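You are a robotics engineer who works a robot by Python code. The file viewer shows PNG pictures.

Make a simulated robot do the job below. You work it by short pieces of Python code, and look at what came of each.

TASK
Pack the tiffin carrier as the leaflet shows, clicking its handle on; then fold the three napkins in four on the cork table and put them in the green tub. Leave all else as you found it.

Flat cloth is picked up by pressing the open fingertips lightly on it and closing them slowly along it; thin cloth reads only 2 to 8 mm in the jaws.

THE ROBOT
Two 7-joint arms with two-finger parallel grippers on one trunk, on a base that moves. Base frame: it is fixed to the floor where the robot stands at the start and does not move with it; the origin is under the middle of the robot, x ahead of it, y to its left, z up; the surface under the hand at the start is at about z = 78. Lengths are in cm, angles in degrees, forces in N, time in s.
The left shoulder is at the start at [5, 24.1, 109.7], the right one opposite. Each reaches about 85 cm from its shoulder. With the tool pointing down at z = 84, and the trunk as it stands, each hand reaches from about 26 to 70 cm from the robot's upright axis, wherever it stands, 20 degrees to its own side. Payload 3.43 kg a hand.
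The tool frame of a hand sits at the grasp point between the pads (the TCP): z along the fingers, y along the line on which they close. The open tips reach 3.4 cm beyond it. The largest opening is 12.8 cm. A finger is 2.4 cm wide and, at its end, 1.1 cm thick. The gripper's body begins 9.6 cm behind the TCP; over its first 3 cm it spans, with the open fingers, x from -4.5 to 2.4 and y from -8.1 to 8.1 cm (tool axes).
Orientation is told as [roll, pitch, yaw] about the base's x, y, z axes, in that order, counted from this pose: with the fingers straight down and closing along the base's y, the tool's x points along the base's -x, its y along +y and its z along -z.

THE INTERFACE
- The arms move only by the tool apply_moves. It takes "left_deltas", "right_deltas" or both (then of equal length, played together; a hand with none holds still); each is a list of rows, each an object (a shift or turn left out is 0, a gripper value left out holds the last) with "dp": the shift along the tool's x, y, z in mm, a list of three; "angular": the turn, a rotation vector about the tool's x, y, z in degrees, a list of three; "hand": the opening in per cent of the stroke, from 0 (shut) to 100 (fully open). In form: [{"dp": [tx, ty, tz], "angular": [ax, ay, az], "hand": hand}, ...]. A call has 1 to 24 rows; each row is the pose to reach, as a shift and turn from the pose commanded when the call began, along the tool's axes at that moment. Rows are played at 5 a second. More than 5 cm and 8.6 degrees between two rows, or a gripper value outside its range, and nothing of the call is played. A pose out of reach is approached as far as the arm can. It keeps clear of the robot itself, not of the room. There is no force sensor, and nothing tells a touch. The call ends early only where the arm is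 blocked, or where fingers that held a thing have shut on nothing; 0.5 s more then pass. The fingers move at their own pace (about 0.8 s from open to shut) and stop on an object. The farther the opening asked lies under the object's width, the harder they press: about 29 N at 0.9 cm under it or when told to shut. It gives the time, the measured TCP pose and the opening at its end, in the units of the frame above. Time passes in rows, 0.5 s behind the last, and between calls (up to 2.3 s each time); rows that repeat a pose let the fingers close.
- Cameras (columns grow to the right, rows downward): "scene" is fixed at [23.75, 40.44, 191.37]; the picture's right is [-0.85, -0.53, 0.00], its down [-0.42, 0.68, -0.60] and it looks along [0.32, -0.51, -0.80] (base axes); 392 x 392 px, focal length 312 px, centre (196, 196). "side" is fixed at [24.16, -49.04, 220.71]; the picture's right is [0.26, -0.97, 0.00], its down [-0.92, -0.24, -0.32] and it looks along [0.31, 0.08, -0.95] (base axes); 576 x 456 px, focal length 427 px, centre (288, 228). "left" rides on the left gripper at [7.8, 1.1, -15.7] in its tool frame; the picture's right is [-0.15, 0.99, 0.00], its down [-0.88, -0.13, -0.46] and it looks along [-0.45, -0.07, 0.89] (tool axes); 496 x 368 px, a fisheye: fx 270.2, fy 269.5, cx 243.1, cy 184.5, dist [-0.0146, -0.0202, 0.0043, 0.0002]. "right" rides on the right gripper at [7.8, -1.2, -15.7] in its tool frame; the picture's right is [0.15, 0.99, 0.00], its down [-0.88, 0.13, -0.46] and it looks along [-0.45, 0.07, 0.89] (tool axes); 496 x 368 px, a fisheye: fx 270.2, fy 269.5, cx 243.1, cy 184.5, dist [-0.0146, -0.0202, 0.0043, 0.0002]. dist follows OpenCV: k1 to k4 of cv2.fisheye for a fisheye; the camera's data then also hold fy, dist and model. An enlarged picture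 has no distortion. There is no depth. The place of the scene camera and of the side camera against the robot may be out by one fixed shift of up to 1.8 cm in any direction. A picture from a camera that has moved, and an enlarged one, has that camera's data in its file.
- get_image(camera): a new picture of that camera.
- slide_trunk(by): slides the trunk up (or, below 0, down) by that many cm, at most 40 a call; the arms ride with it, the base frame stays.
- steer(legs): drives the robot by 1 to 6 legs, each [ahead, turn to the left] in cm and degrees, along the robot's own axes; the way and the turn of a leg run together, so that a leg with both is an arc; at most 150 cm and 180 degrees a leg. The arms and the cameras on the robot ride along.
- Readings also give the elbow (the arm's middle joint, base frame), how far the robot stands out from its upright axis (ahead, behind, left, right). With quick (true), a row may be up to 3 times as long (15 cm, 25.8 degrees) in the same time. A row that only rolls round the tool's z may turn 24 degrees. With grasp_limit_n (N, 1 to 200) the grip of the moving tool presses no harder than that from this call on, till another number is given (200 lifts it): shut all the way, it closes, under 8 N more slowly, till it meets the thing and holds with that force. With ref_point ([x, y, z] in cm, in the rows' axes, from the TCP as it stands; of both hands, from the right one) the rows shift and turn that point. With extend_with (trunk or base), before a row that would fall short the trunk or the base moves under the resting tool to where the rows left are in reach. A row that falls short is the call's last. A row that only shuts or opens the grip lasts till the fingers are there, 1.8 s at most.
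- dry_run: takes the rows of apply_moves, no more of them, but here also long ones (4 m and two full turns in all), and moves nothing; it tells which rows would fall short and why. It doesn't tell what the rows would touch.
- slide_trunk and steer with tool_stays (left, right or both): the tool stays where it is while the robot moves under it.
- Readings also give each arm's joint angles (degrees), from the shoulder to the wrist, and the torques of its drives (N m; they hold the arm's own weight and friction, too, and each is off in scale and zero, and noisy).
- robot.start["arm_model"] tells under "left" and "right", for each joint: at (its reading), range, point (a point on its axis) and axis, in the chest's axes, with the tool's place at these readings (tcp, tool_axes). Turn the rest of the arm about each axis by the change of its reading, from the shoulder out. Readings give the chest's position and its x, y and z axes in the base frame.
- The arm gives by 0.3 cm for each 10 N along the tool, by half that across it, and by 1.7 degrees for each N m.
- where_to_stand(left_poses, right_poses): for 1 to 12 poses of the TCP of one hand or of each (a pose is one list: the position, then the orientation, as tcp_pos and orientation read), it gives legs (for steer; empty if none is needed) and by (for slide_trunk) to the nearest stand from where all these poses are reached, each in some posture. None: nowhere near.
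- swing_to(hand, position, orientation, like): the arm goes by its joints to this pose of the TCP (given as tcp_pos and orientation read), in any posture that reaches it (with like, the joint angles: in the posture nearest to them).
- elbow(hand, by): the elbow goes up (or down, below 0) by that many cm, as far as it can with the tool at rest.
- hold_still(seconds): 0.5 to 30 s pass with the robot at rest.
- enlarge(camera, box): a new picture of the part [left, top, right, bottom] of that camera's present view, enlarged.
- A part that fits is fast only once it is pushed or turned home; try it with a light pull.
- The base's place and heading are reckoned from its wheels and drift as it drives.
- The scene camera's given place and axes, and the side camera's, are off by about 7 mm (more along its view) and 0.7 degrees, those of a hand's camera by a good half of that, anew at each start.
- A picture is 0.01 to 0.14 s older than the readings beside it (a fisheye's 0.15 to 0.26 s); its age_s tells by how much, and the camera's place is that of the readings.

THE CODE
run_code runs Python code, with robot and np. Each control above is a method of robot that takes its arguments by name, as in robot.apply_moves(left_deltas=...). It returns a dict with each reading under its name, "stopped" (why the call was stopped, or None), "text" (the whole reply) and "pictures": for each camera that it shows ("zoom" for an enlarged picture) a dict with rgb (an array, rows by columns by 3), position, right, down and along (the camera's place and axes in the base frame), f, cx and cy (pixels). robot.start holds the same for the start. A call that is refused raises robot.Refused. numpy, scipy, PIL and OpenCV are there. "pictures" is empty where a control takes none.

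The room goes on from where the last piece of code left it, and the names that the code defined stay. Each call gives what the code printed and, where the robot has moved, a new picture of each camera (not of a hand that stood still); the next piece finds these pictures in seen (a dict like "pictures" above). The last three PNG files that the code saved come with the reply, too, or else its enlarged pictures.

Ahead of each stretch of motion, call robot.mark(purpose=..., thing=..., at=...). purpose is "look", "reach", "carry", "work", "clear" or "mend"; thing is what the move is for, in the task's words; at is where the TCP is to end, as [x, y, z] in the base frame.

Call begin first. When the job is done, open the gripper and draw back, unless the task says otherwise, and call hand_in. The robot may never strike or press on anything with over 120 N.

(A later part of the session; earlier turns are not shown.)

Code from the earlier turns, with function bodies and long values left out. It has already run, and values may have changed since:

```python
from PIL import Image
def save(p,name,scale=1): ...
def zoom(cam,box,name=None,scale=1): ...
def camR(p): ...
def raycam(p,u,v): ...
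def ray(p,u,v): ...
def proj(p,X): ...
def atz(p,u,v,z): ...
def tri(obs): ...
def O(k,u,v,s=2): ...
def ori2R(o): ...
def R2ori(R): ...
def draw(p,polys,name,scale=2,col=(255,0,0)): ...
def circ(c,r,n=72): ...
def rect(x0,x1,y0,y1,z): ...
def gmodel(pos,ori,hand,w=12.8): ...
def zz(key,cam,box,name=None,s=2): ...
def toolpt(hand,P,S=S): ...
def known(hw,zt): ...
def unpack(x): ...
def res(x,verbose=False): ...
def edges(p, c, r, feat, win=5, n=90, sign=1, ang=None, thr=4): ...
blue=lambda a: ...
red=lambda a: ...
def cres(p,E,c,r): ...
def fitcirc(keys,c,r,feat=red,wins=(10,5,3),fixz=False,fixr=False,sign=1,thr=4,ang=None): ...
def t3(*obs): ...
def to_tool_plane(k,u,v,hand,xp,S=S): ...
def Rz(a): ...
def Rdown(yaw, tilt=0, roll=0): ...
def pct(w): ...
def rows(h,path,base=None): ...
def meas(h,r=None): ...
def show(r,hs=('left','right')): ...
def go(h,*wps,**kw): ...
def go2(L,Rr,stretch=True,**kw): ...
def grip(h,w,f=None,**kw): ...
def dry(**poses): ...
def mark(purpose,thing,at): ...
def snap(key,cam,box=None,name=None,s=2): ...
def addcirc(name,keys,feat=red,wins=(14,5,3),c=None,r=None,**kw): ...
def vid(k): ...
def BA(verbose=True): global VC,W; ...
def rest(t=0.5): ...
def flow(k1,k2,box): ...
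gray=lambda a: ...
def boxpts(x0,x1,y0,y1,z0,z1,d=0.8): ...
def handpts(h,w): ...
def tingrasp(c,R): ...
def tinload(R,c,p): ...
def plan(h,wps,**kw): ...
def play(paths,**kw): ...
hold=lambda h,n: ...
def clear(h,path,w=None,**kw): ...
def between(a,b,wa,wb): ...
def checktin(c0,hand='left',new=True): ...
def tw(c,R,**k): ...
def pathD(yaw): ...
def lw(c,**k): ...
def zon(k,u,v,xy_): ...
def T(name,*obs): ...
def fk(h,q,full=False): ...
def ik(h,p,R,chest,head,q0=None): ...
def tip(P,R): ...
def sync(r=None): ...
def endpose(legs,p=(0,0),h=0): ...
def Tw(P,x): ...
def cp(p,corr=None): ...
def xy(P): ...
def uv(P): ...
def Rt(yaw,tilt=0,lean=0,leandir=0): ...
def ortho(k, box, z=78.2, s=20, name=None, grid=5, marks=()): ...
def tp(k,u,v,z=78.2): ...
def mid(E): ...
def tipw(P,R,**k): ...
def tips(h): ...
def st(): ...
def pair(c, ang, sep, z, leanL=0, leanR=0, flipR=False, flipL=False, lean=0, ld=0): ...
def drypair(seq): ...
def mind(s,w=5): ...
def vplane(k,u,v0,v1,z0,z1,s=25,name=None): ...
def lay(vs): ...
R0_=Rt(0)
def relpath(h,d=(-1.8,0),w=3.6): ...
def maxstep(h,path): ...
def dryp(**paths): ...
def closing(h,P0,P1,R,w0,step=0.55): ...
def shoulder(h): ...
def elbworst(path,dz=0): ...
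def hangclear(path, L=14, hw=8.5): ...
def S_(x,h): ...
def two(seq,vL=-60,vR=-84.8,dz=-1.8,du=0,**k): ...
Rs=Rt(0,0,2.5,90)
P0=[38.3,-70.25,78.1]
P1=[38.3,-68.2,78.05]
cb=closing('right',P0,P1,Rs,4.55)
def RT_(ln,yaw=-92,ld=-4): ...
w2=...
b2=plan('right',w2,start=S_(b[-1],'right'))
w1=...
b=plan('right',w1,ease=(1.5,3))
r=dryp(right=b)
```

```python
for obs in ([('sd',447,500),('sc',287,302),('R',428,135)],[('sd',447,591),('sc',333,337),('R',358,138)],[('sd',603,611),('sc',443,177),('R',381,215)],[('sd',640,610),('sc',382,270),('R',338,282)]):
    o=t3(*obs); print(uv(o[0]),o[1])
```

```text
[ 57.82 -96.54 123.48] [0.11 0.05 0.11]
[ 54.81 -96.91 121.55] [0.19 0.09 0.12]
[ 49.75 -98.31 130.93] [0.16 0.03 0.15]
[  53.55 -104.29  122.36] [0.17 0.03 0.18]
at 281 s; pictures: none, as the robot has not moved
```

```python
w2=[tipw([66,-102.3,133],RT_(50),v=3.8),tipw([76.5,-102.2,127.5],RT_(50),v=3),tipw([78.2,-102.1,124.8],RT_(48),v=1.8),tipw([77.0,-102,122.4],RT_(45),v=1.8),tipw([73.4,-102,119.9],RT_(40),v=2),tipw([66.6,-102,114.0],RT_(30),v=2)]
b2=plan('right',w2); print(len(b2)); clear('right',b2); maxstep('right',b2); r=dryp(right=b2)
if 'every' in r['text']:
    play({'right':b2},quiet=True); rest(); st()
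    snap('R','right',name='r.png',s=2); snap('sc','scene',[170,0,280,110],name='sc.png',s=2); snap('sd','side',[416,80,576,210],s=2);ortho('sd',(58,86,-124,-90),z=111,s=28,name='o.png');
```

```text
18
right 18 {'shelf2': (3.4, 17), 'basket': (8.4, 17), 'back': (6.5, 8), 'tubF': (3.2, 17), 'tubB': (8.1, 10), 'tubL': (7.5, 16)}
right max step cm/deg/offaxis [3.8 2.4 2.4]
every row is in reach
left tip [ 43.01 -42.    87.99] err [ 0.    0.01 -0.01] w 3.8 elb [ 28. -16. 119.] q [ 101   76 -108  133   87  -83  -27] tq [7.06, -1.29, 6.08, -0.59]
right tip [  66.62 -102.01  113.99] err [ 0.02 -0.01 -0.01] w 0.3 elb [  28. -114.  128.] q [116  42 -94  80 -90  82 -58] tq [14.13, -2.85, 6.01, -1.59]
t 285.3 chest [  6.86 -67.75 117.7 ]
at 285 s; pictures: scene, right, side, r.png, sc.png, o.png
```

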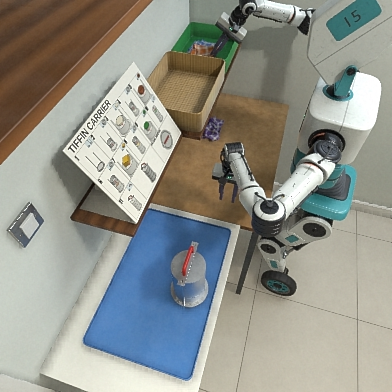

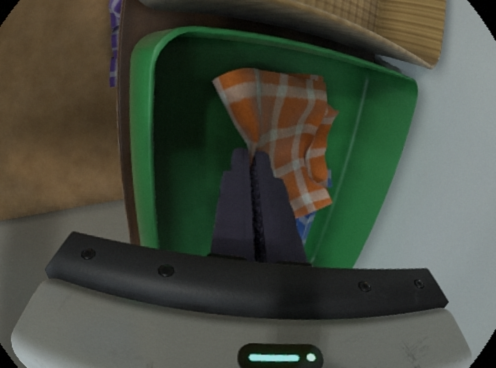

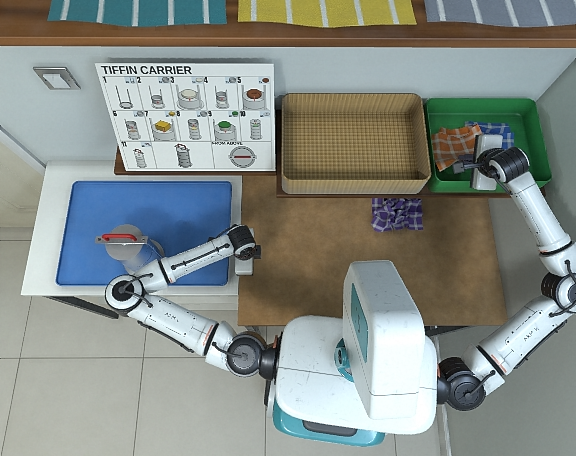

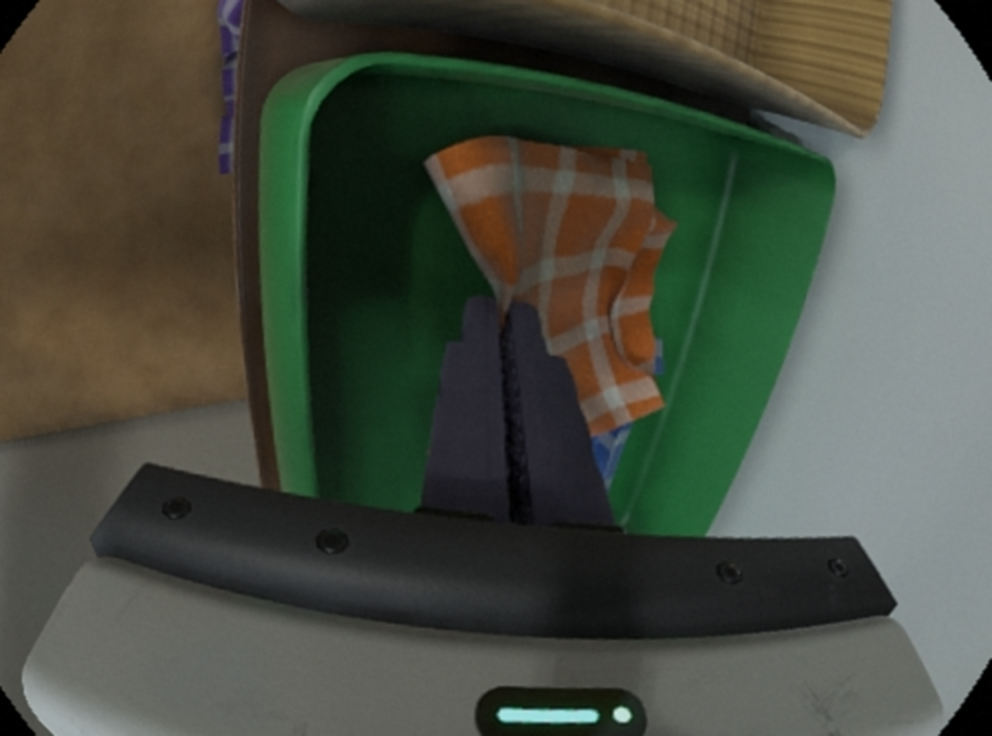

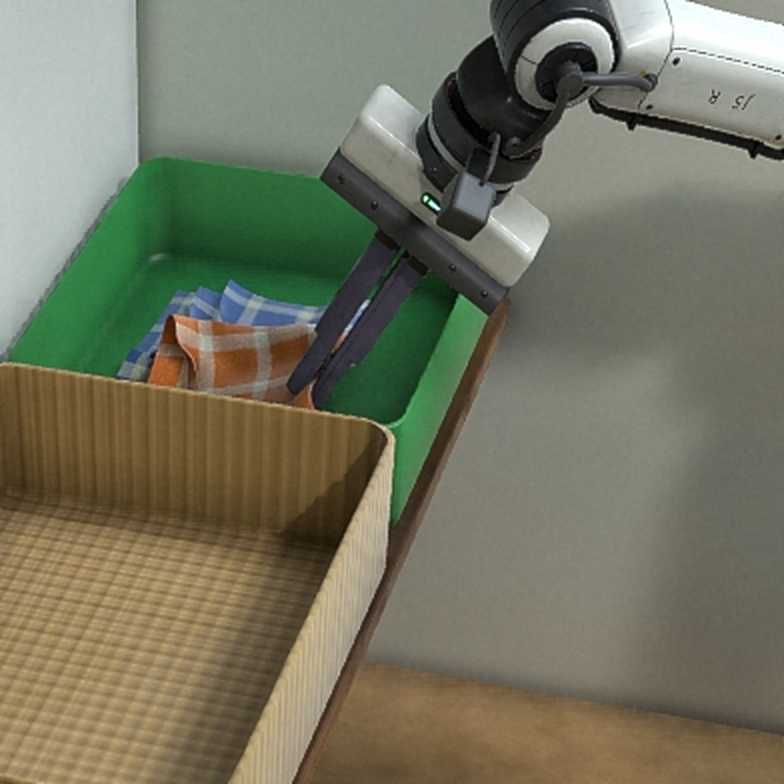

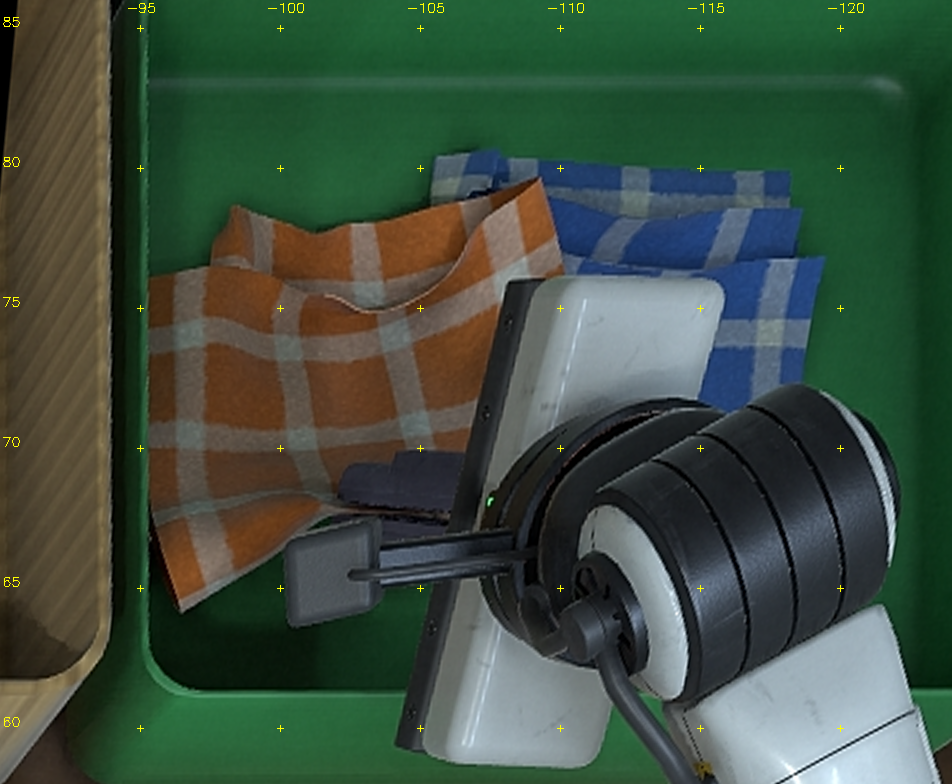

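```python
R=RT_(30); y=uv(xy([0,0,0])+R[:,1])-uv(xy([0,0,0])); zt=uv(xy([0,0,0])+R[:,2])-uv(xy([0,0,0]))
P=np.array([66.6,-102,114.0])
b=[(tipw(P+y*0.5*f,R)['p'],R,pct(4.0)) for f in(0.6,1.0,1.0)]
b+=plan('right',[tipw(P+y*0.5-zt*3+[0.6,0,0.8],R,v=1.5),tipw([63,-101,122.5],R,v=3)],start=b[-1],ease=(0.5,2))
b=[(p,Q,pct(4.0)) for p,Q,g in b]
clear('right',b); r=dryp(right=b)
if 'every' in r['text']:
    mark('clear','orange napkin',b[-1][0]); play({'right':b},quiet=True,grasp_limit_n=30); rest(); st()
    snap('R','right',name='r.png',s=2); snap('sc','scene',[170,0,280,110],name='sc.png',s=2); snap('sd','side',[416,80,576,210],s=2);ortho('sd',(58,86,-124,-90),z=111,s=28,name='o.png');
```

```text
right 9 {'shelf2': (2.6, 0), 'basket': (8.4, 8), 'tubF': (1.5, 0), 'tubL': (7.3, 6)}
every row is in reach
left tip [ 43.01 -42.    87.99] err [ 0.    0.01 -0.01] w 3.8 elb [ 28. -16. 119.] q [ 101   76 -108  133   87  -83  -27] tq [7.09, -0.72, 5.95, -0.69]
right tip [  62.96 -101.01  122.49] err [-0.04 -0.03 -0.01] w 3.99 elb [  27. -114.  132.] q [124  41 -90  77 -86  92 -58] tq [12.76, -3.67, 5.57, -2.14]
t 288.0 chest [  6.86 -67.75 117.7 ]
at 288 s; pictures: scene, right, side, r.png, sc.png, o.png
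```

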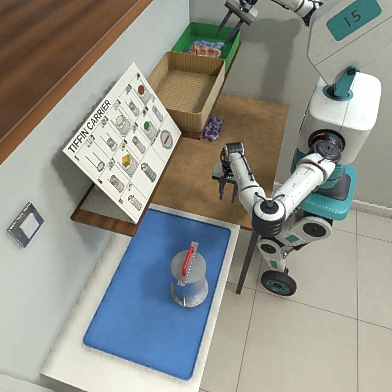

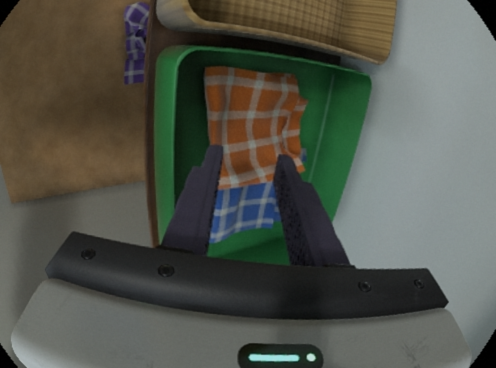

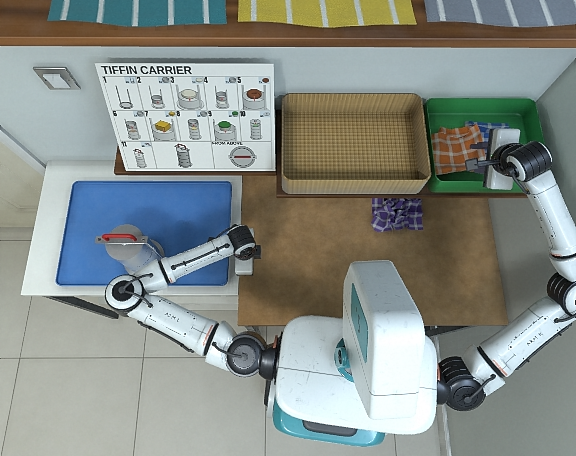

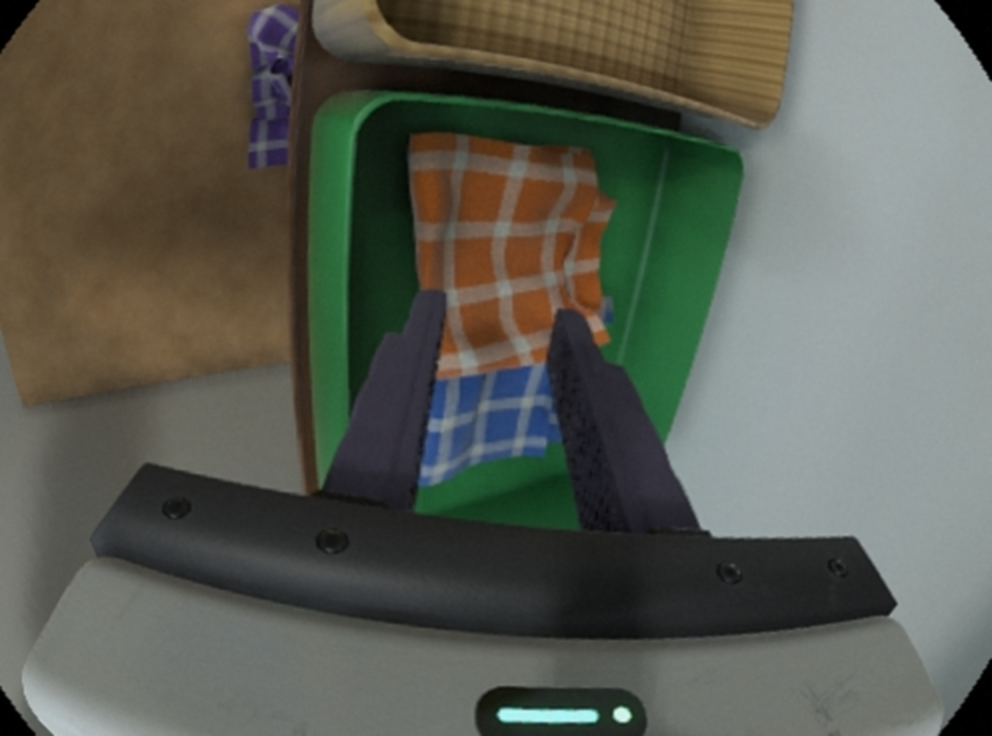

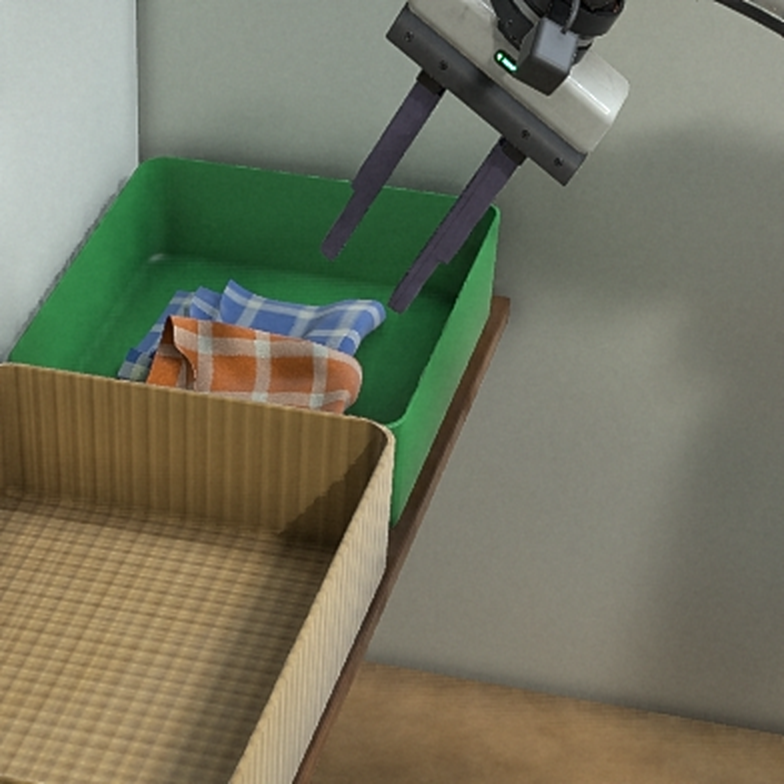

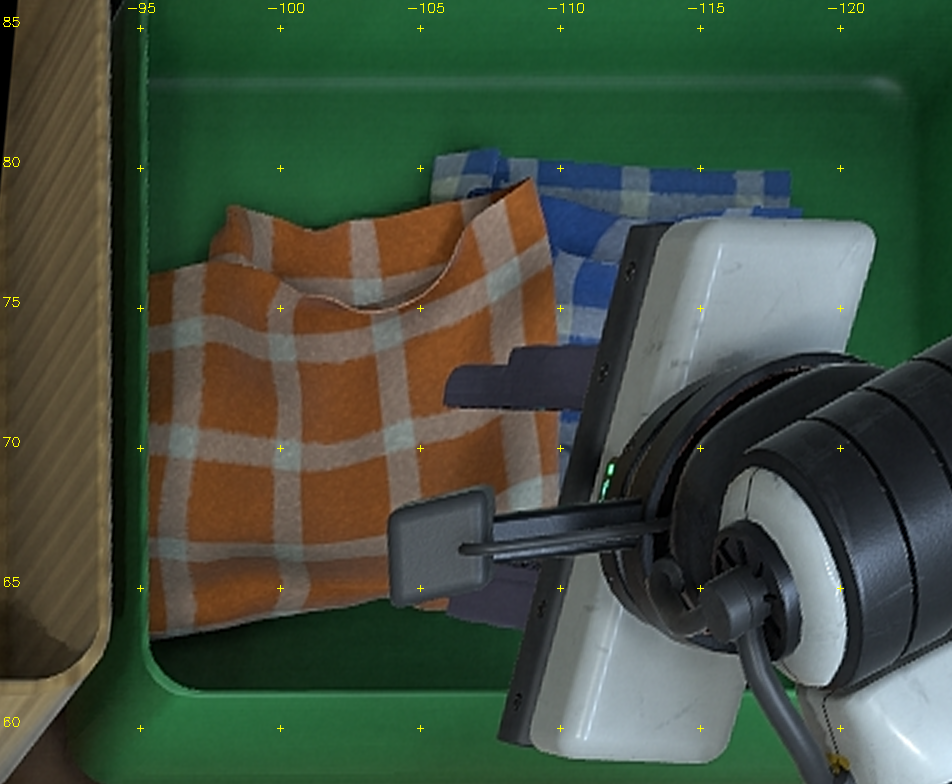

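```python
snap('sd','side',[362,190,432,240],name='sd.png',s=2); o1=ortho('sd',(55,70,-104,-80),s=40,grid=2)
snap('sc','scene',[198,112,238,148],name='sc.png',s=2); o2=ortho('sc',(55,70,-104,-80),s=40,grid=2)
Image.fromarray(np.vstack([o1,o2])).save('o.png')
```

```text
at 288 s; pictures: sd.png, sc.png, o.png
```

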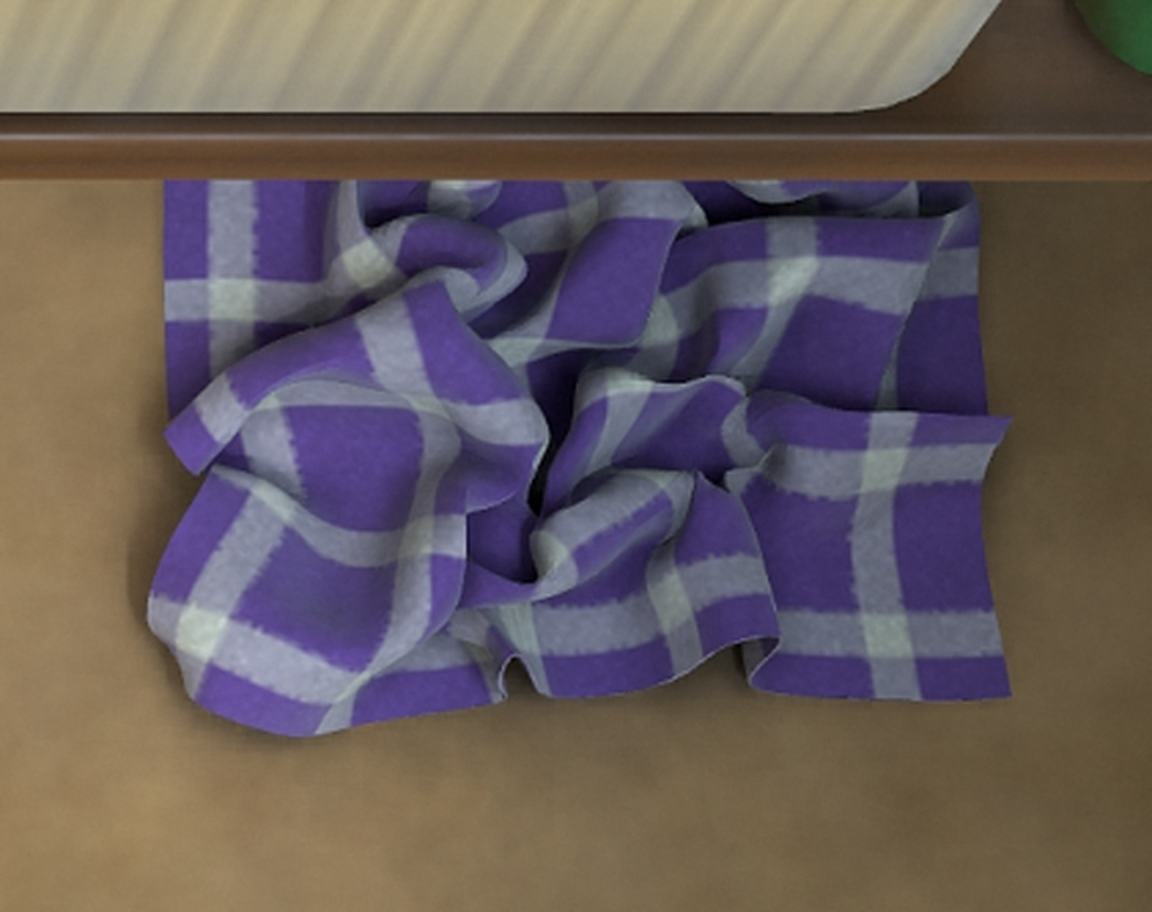

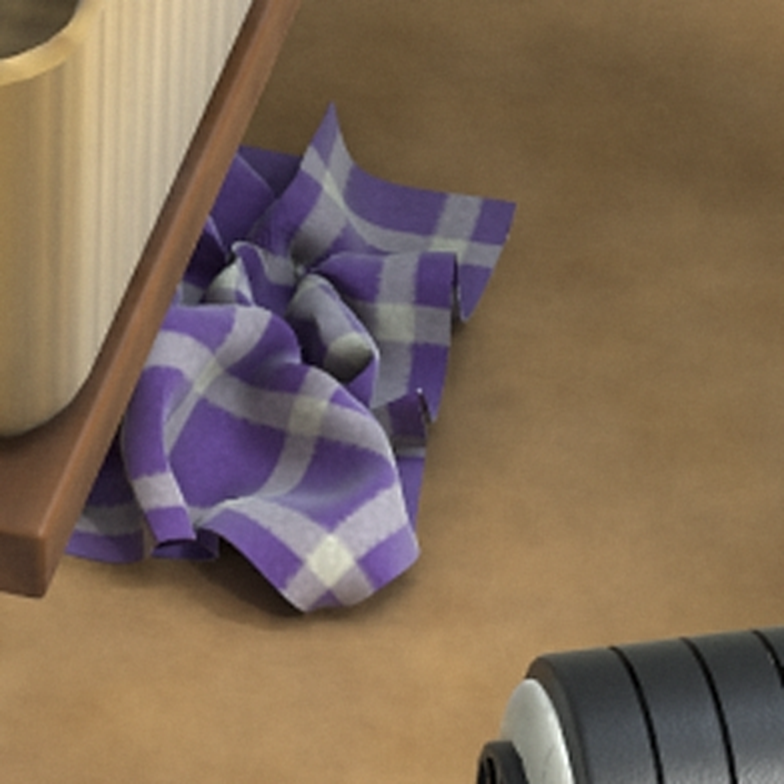

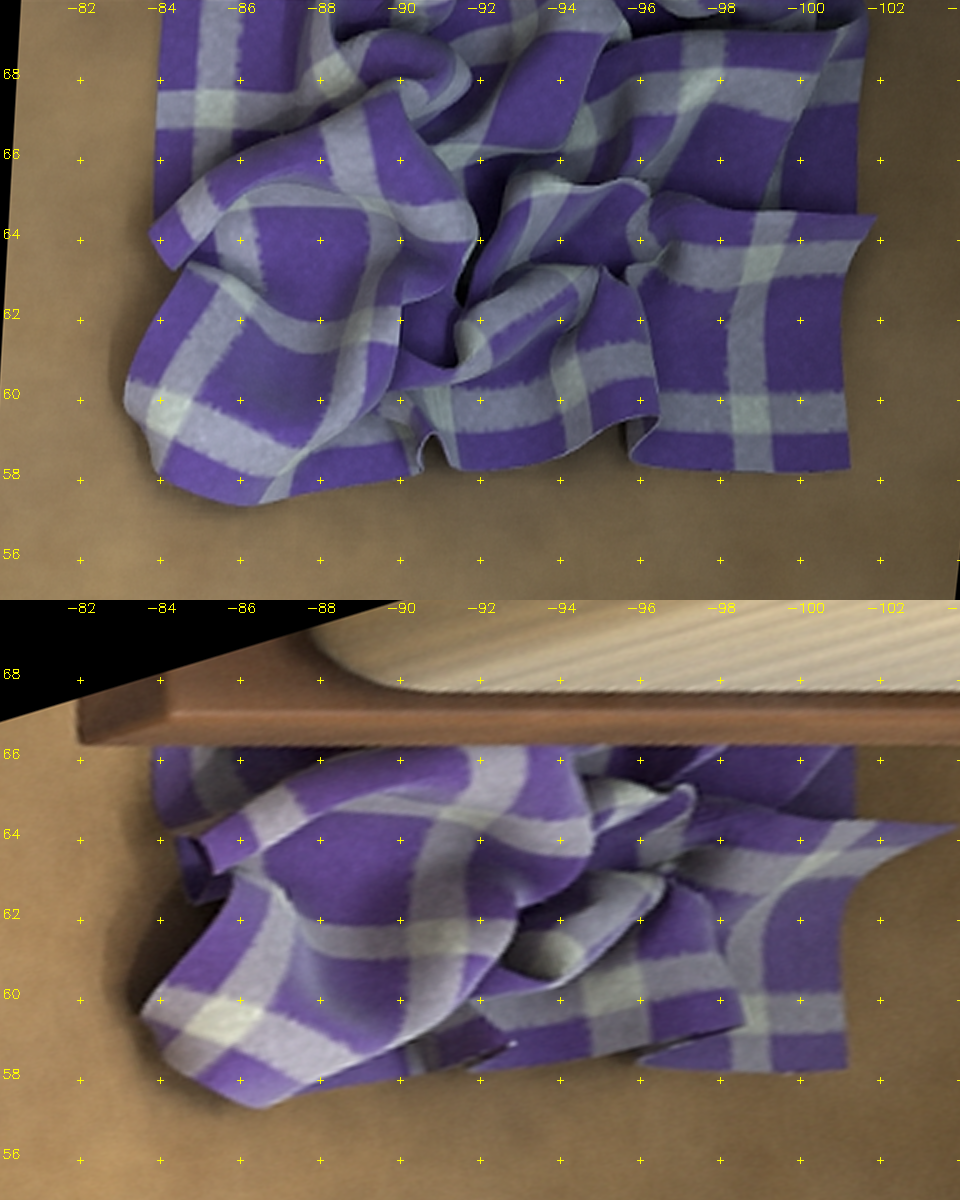

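```python
def dirt(R,i): return uv(xy([0,0,0])+R[:,i])-uv(xy([0,0,0]))
def ctc(c,R,**k): return tipw(np.array(c,float)+1.1*dirt(R,1),R,**k)
def RLp(ln): return Rt(-118,0,ln,-28)
def RRp(ln): return Rt(-90,0,ln,0)
Rw=[tipw([53,-98,121],Rt(-91,0,20,-3)),tipw([48,-97,110],RRp(7)),tipw([50,-98,95],RRp(8)),ctc([57.5,-99.6,84],RRp(21),w=0,v=3.5),ctc([60,-99.6,80.5],RRp(25),v=2)]
Lw=[tipw([46,-58,88],Rt(-98,0,6,-28)),tipw([51,-76,86],RLp(17)),ctc([57.5,-86.5,83],RLp(26),w=0,v=3.5),ctc([58.9,-88,80.5],RLp(28),v=2)]
b=plan('right',Rw);a=plan('left',Lw,n=len(b))
clear('left',a);clear('right',b);between(a,b,1,1);elbworst(b);maxstep('right',b);maxstep('left',a);r=dryp(left=a,right=b)
Rw2=[ctc([60,-99.6,78],RRp(25),v=1),ctc([53.5,-99.8,78],RRp(13),v=1.5),ctc([47,-100,78],RRp(2),v=1.5)]
Lw2=[ctc([58.9,-88,78],RLp(28),v=1),ctc([52,-87.5,78],RLp(20),v=1.5),ctc([45.3,-87,78],RLp(14),v=1.5)]
b2=plan('right',Rw2,start=b[-1]);a2=plan('left',Lw2,n=len(b2),start=a[-1])
clear('left',a2);clear('right',b2);between(a2,b2,0,0);elbworst(b2);r=dryp(left=a+a2,right=b+b2)
```

```text
left 16 {'shelf2': (3.1, 11), 'basket': (4.2, 13), 'tubF': (8.5, 15), 'tubL': (8.3, 15)}
right 16 {'shelf2': (0.9, 10), 'basket': (4.9, 8), 'tubF': (2.1, 10), 'tubL': (4.0, 9)}
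hands [45. 40. 36. 31. 26. 21. 17. 13. 10.  8.  6.  4.  2.  1.  0.  0.]
reach/elbow worst v [(49, -114), (47, -115), (45, -116), (43, -116), (42, -117), (40, -118), (39, -118), (38, -119), (38, -119), (39, -119), (40, -119), (41, -118), (42, -118), (43, -118), (43, -117), (43, -117)]
right max step cm/deg/offaxis [4.4 4.8 4.8]
left max step cm/deg/offaxis [4.  5.  2.4]
every row is in reach
left 13 {'shelf2': (3.8, 0), 'basket': (4.8, 0), 'tubF': (8.7, 0), 'tubL': (8.5, 0)}
right 12 {'shelf2': (2.6, 0), 'basket': (6.6, 0), 'tubF': (3.9, 0), 'tubL': (6.1, 0)}
hands [0. 0. 0. 0. 0. 0. 0. 0. 0. 0. 0. 0. 0.]
reach/elbow worst v [(43, -117), (44, -117), (44, -117), (44, -117), (43, -117), (43, -118), (43, -118), (42, -118), (42, -118), (42, -118), (41, -118), (41, -118)]
every row is in reach
at 288 s; pictures: scene, side
```

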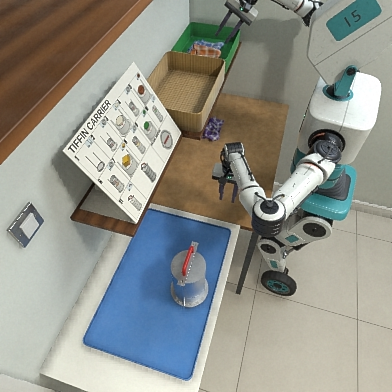

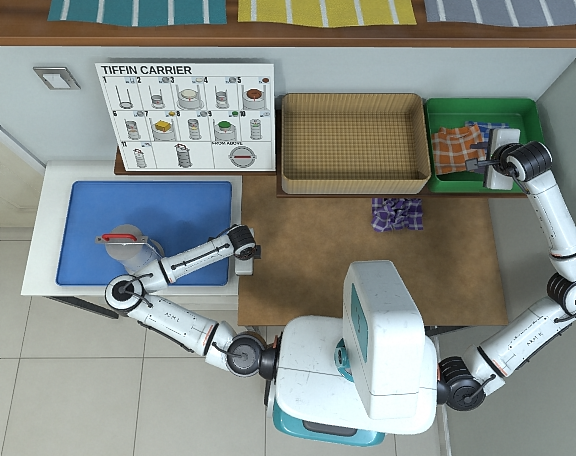

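```python
def RLp(ln,ld=-56): return Rt(-90+ld,0,ln,ld)
Rw=[tipw([52.5,-98,121],Rt(-91,0,20,-3)),tipw([47,-97,110],RRp(7)),tipw([48.5,-98,95],RRp(8)),ctc([56.5,-99.6,84],RRp(21),w=0,v=3.5),ctc([60,-99.6,80.5],RRp(26),v=2)]
Lw=[tipw([46,-58,88],Rt(-108,0,10,-56)),tipw([51,-76,86],Rt(-130,0,26,-56)),ctc([57.5,-86.5,83],RLp(38),w=0,v=3.5),ctc([58.9,-88,80.5],RLp(40),v=2)]
b=plan('right',Rw);a=plan('left',Lw,n=len(b))
clear('left',a);clear('right',b);between(a,b,1,1);maxstep('right',b);maxstep('left',a);r=dryp(left=a,right=b)
Rw2=[ctc([60,-99.6,78],RRp(26),v=1),ctc([53.5,-99.8,78],RRp(13),v=1.5),ctc([47,-100,78],RRp(2),v=1.5)]
Lw2=[ctc([58.9,-88,78],RLp(40),v=1),ctc([52,-87.5,78],RLp(36),v=1.5),ctc([45.3,-87,78],RLp(33),v=1.5)]
b2=plan('right',Rw2,start=b[-1]);a2=plan('left',Lw2,n=len(b2),start=a[-1])
clear('left',a2);clear('right',b2);between(a2,b2,0,0);elbworst(b2);r=dryp(left=a+a2,right=b+b2)
print(min(uv(a2[-1][0]+handpts('left',0)@a2[-1][1].T)[:,2]))
```

```text
left 17 {'shelf2': (3.5, 10), 'basket': (4.5, 13)}
right 17 {'shelf2': (1.8, 11), 'basket': (5.6, 10), 'tubF': (3.0, 0), 'tubL': (4.9, 10)}
hands [45. 42. 38. 34. 30. 26. 23. 20. 17. 14. 12.  9.  7.  5.  4.  4.  4.]
right max step cm/deg/offaxis [4.2 4.7 4.7]
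left max step cm/deg/offaxis [3.7 5.6 3.3]
every row is in reach
left 13 {'shelf2': (4.4, 0), 'basket': (5.8, 0)}
right 12 {'shelf2': (3.0, 0), 'basket': (7.0, 0), 'tubF': (4.4, 0), 'tubL': (6.5, 0)}
hands [4. 4. 4. 3. 3. 3. 3. 3. 3. 3. 3. 3. 4.]
reach/elbow worst v [(43, -117), (43, -117), (44, -117), (43, -117), (43, -118), (43, -118), (43, -118), (42, -118), (42, -118), (42, -118), (41, -118), (41, -118)]
every row is in reach
77.99999999999996
at 288 s; pictures: scene, side
```

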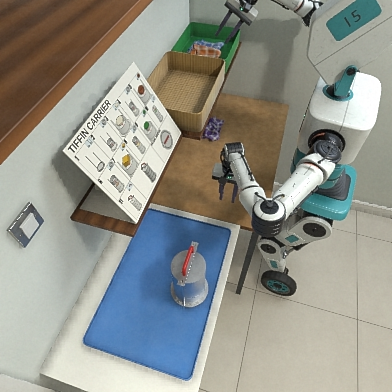

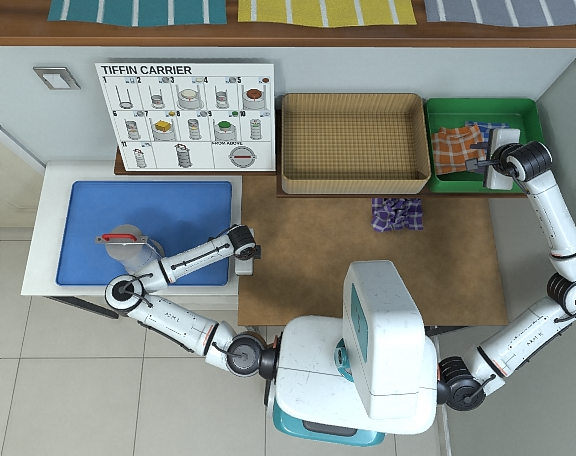

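```python
def snapw(path): return [(p,R,(0 if (g is not None and g<pct(1.3)) else g)) for p,R,g in path]
Rw3=Rw+[ctc([60,-99.6,78.15],RRp(26),v=1.0)];Lw3=Lw+[ctc([58.9,-88,78.15],RLp(40),v=1.0)]
b=snapw(plan('right',Rw3));a=snapw(plan('left',Lw3,n=len(b))); print(len(a),len(b))
clear('left',a);clear('right',b);between(a,b,1,1);maxstep('right',b);maxstep('left',a);r=dryp(left=a,right=b)
if 'every' in r['text'] and len(a)==len(b):
    mark('reach','purple napkin',b[-1][0]); play({'left':a,'right':b},quiet=True,grasp_limit_n=15); st()
    snap('R','right',name='r.png',s=2); snap('L','left',name='l.png',s=2)
```

```text
19 19
left 19 {'shelf2': (3.5, 9), 'basket': (4.6, 12)}
right 19 {'shelf2': (2.0, 11), 'basket': (5.6, 10), 'tubF': (3.0, 0), 'tubL': (4.8, 10)}
hands [45. 41. 38. 33. 29. 26. 22. 19. 16. 13. 11.  8.  6.  5.  4.  4.  4.  4.  4.]
right max step cm/deg/offaxis [4.4 4.7 4.7]
left max step cm/deg/offaxis [3.9 5.9 3.5]
every row is in reach
left tip [ 59.33 -88.75  78.95] err [-0.03 -0.06  0.1 ] w 0.0 elb [ 45. -47. 110.] q [  77    7 -107   80   50  -38  -42] tq [13.36, 0.41, 6.63, -0.42]
right tip [ 60.99 -99.62  78.63] err [ 0.   -0.03 -0.01] w 0.0 elb [  28. -117.  115.] q [  84   48 -110   96 -120   49  -35] tq [13.06, -0.08, 5.69, 0.8]
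t 292.0 chest [  6.84 -67.73 117.74]
at 292 s; pictures: scene, right, left, side, r.png, l.png
```

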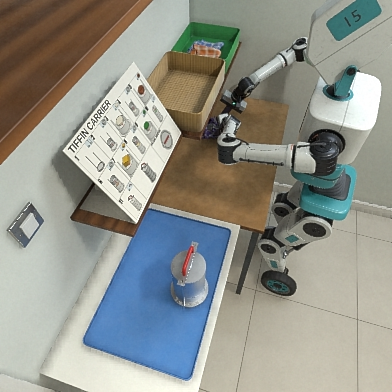

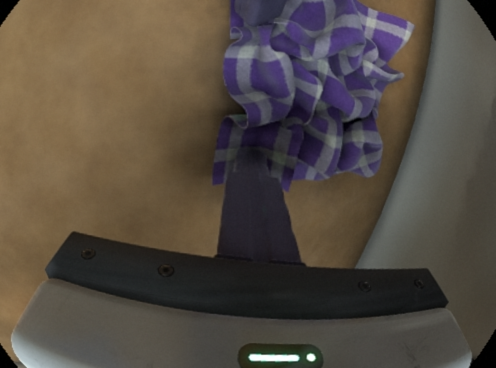

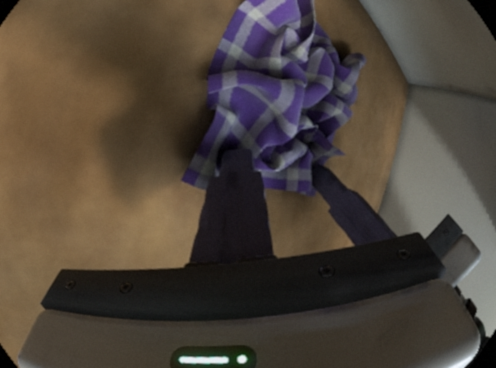

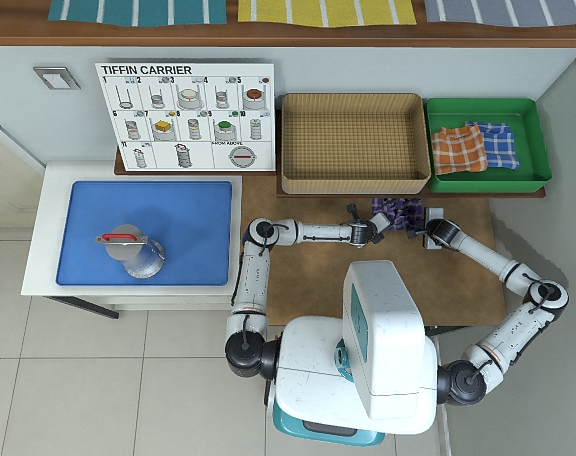

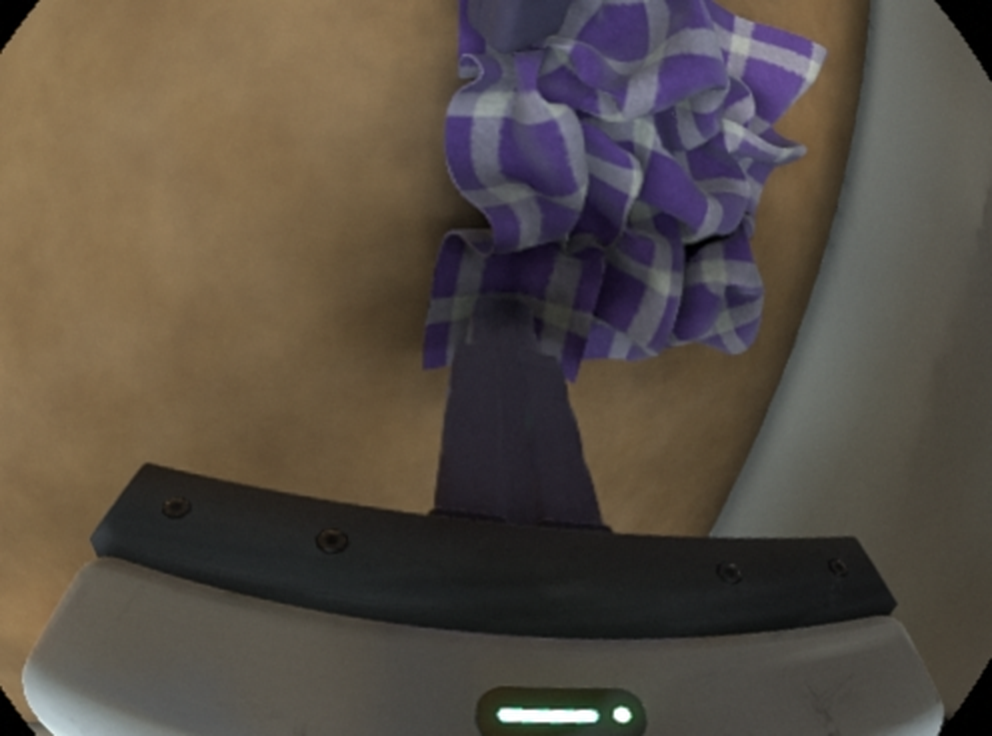

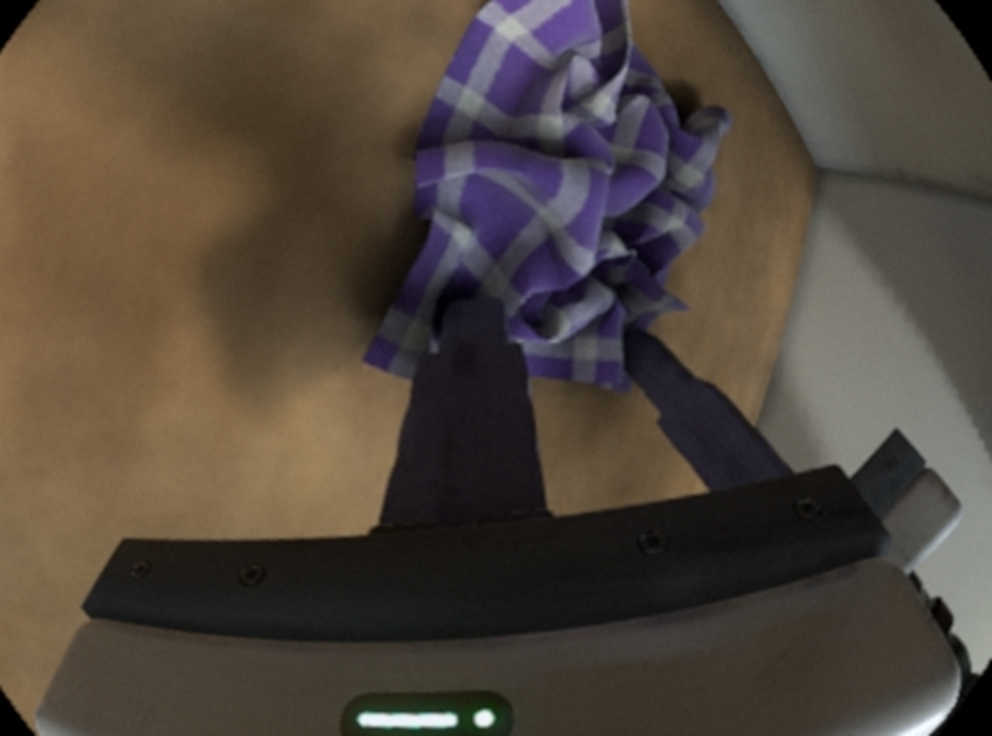

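```python
Rw2=[ctc([59.8,-99.6,78.0],RRp(26),t=1),ctc([53.5,-99.8,78.0],RRp(13),v=1.6),ctc([47,-100,78.0],RRp(2),v=1.6)]
Lw2=[ctc([58.7,-88,78.1],RLp(40),t=1),ctc([52.3,-87,78.1],RLp(36),v=1.6),ctc([45.8,-86,78.1],RLp(33),v=1.6)]
b2=plan('right',Rw2,smooth=0.4);a2=plan('left',Lw2,n=len(b2),smooth=0.4);b2=plan('right',Rw2,n=len(a2),smooth=0.4)
between(a2,b2,0,0);r=dryp(left=a2,right=b2)
if 'every' in r['text']:
    mark('work','purple napkin',b2[-1][0]); play({'left':a2,'right':b2},quiet=True); rest(); st()
    snap('R','right',name='r.png',s=2); snap('L','left',name='l.png',s=2); snap('sd','side',[350,185,460,275],s=2); ortho('sd',(40,72,-108,-76),s=24,name='o.png')
```

```text
hands [4. 3. 3. 3. 3. 3. 3. 4. 4. 4. 4.]
every row is in reach
left tip [ 46.44 -86.75  78.83] err [0.1  0.06 0.12] w 0.0 elb [ 45. -46. 110.] q [  76    7 -108  103   41  -57  -25] tq [9.97, -0.88, 5.27, 1.15]
right tip [ 48.16 -99.98  78.18] err [0.05 0.03 0.14] w 0.0 elb [  26. -118.  116.] q [  88   52 -110  102  -98   67  -45] tq [9.35, -0.4, 4.29, 0.61]
t 295.4 chest [  6.84 -67.71 117.75]
at 295 s; pictures: scene, right, left, side, r.png, l.png, o.png
```

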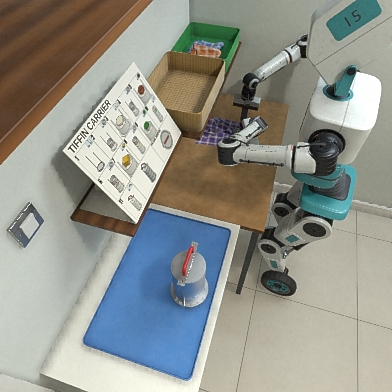

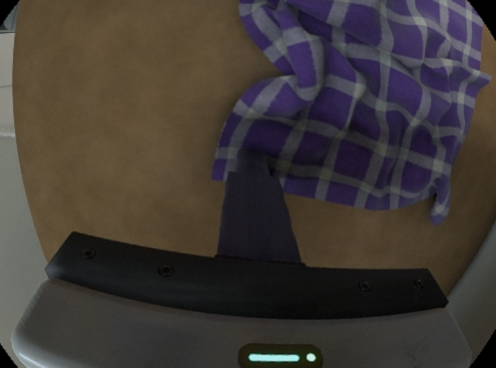

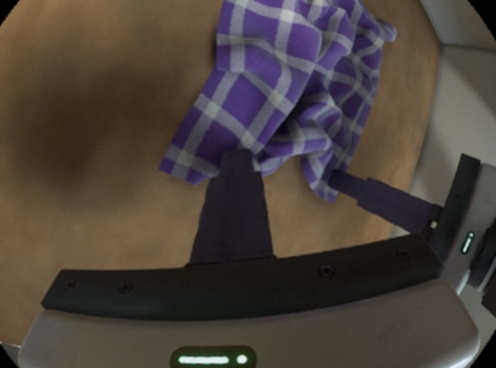

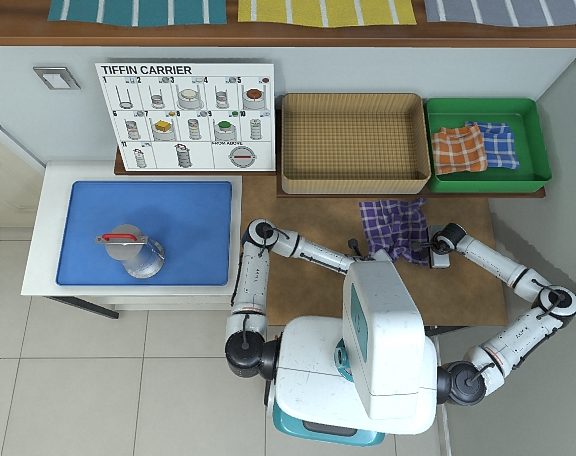

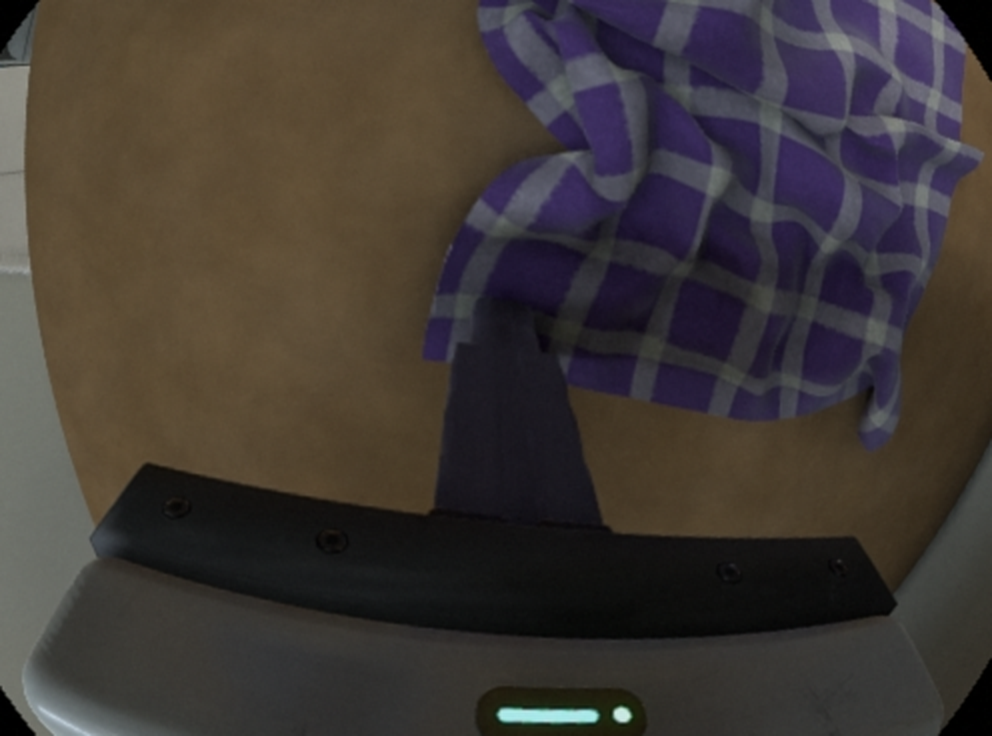

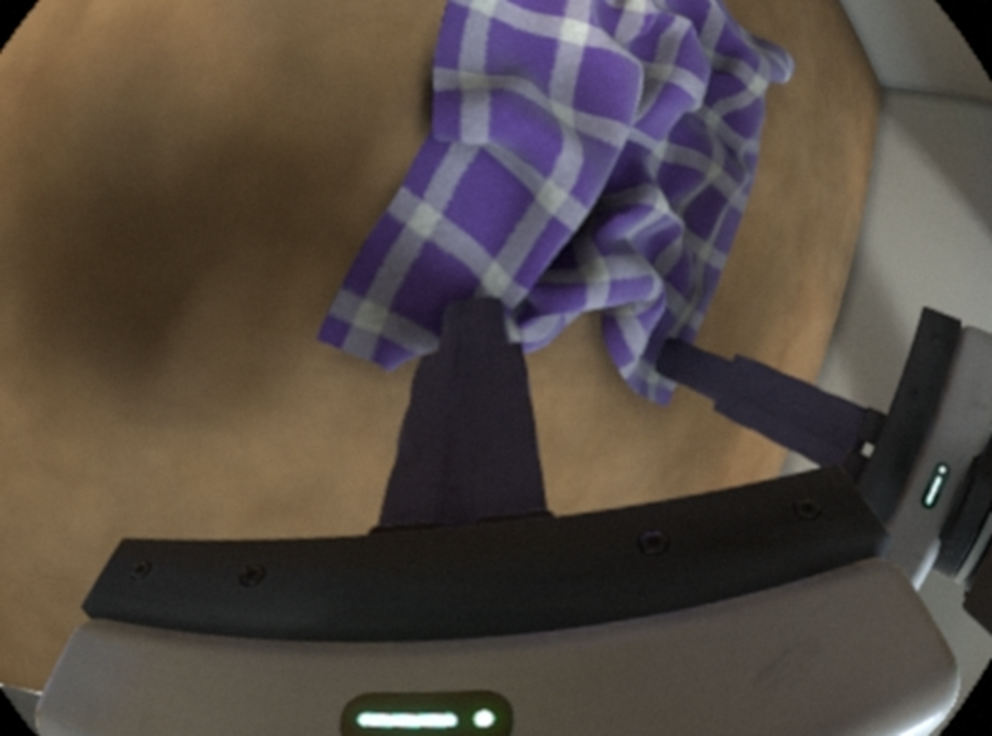

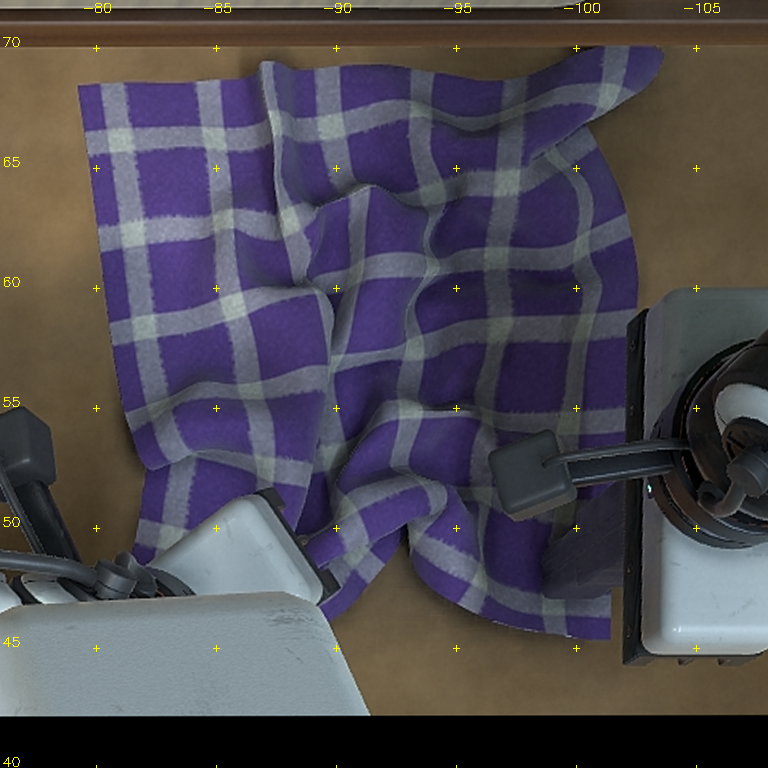

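```python
o1=ortho('L',(40,56,-92,-76),s=36,grid=2);o2=ortho('R',(40,56,-107,-91),s=36,grid=2); Image.fromarray(np.hstack([o1,o2])).save('o.png')
print(tp('L',319,338),tp('L',387,370),tp('L',400,186),tp('R',423,359))
```

```text
[ 44.54 -81.13  78.2 ] [ 43.98 -84.    78.2 ] [ 50.27 -82.11  78.2 ] [  45.42 -101.57   78.2 ]
at 295 s; pictures: o.png
```

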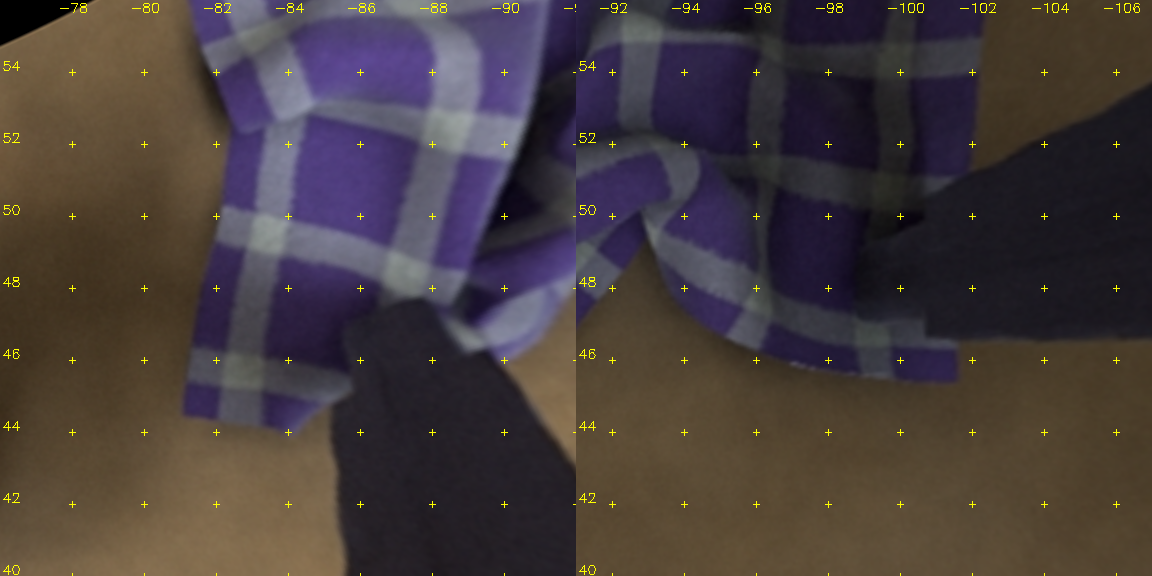

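```python
RLq=Rt(-100,1,0.7,-10);RRq=Rt(-93,0,0.7,-3)
Lw=[ctc([45.6,-85.5,80.3],RLp(31),v=1.5),tipw([45.9,-82.4,81.8],RLq,w=4.5)]
Rw=[ctc([47,-100,80.3],RRp(2),v=1.5),tipw([47.1,-100.5,81.5],RRq,w=4.5)]
a=plan('left',Lw);b=plan('right',Rw,n=len(a))
a=[(p,R,0 if g<pct(1.3) else g) for p,R,g in a];b=[(p,R,0 if g<pct(1.3) else g) for p,R,g in b]
between(a,b,4,4);maxstep('left',a);clear('left',a);r=dryp(left=a,right=b)
if 'every' in r['text']:
    mark('reach','purple napkin',b[-1][0]); play({'left':a,'right':b},quiet=True); rest(); st()
    snap('R','right',name='r.png',s=2); snap('L','left',name='l.png',s=2)
    o1=ortho('L',(40,56,-92,-76),s=36,grid=2);o2=ortho('R',(40,56,-107,-91),s=36,grid=2); Image.fromarray(np.hstack([o1,o2])).save('o.png')
```

```text
hands [4. 3. 3. 3. 3. 3. 4. 3. 3. 3.]
left max step cm/deg/offaxis [1.2 7.8 4.4]
left 10 {'shelf2': (5.8, 9), 'basket': (6.1, 9), 'tubF': (10.1, 9), 'tubL': (10.0, 9)}
every row is in reach
left tip [ 45.81 -82.43  81.8 ] err [-0.08 -0.06  0.  ] w 4.37 elb [ 45. -52. 112.] q [ 79  -3 -94  80  80 -84  -8] tq [13.59, -0.49, 6.87, 0.21]
right tip [  47.1  -100.48   81.47] err [-0.02  0.02 -0.03] w 4.48 elb [  25. -119.  118.] q [  93   54 -110  106  -94   71  -43] tq [11.56, -0.93, 6.06, 0.3]
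t 298.2 chest [  6.87 -67.74 117.65]
at 298 s; pictures: scene, right, left, side, r.png, l.png, o.png
```

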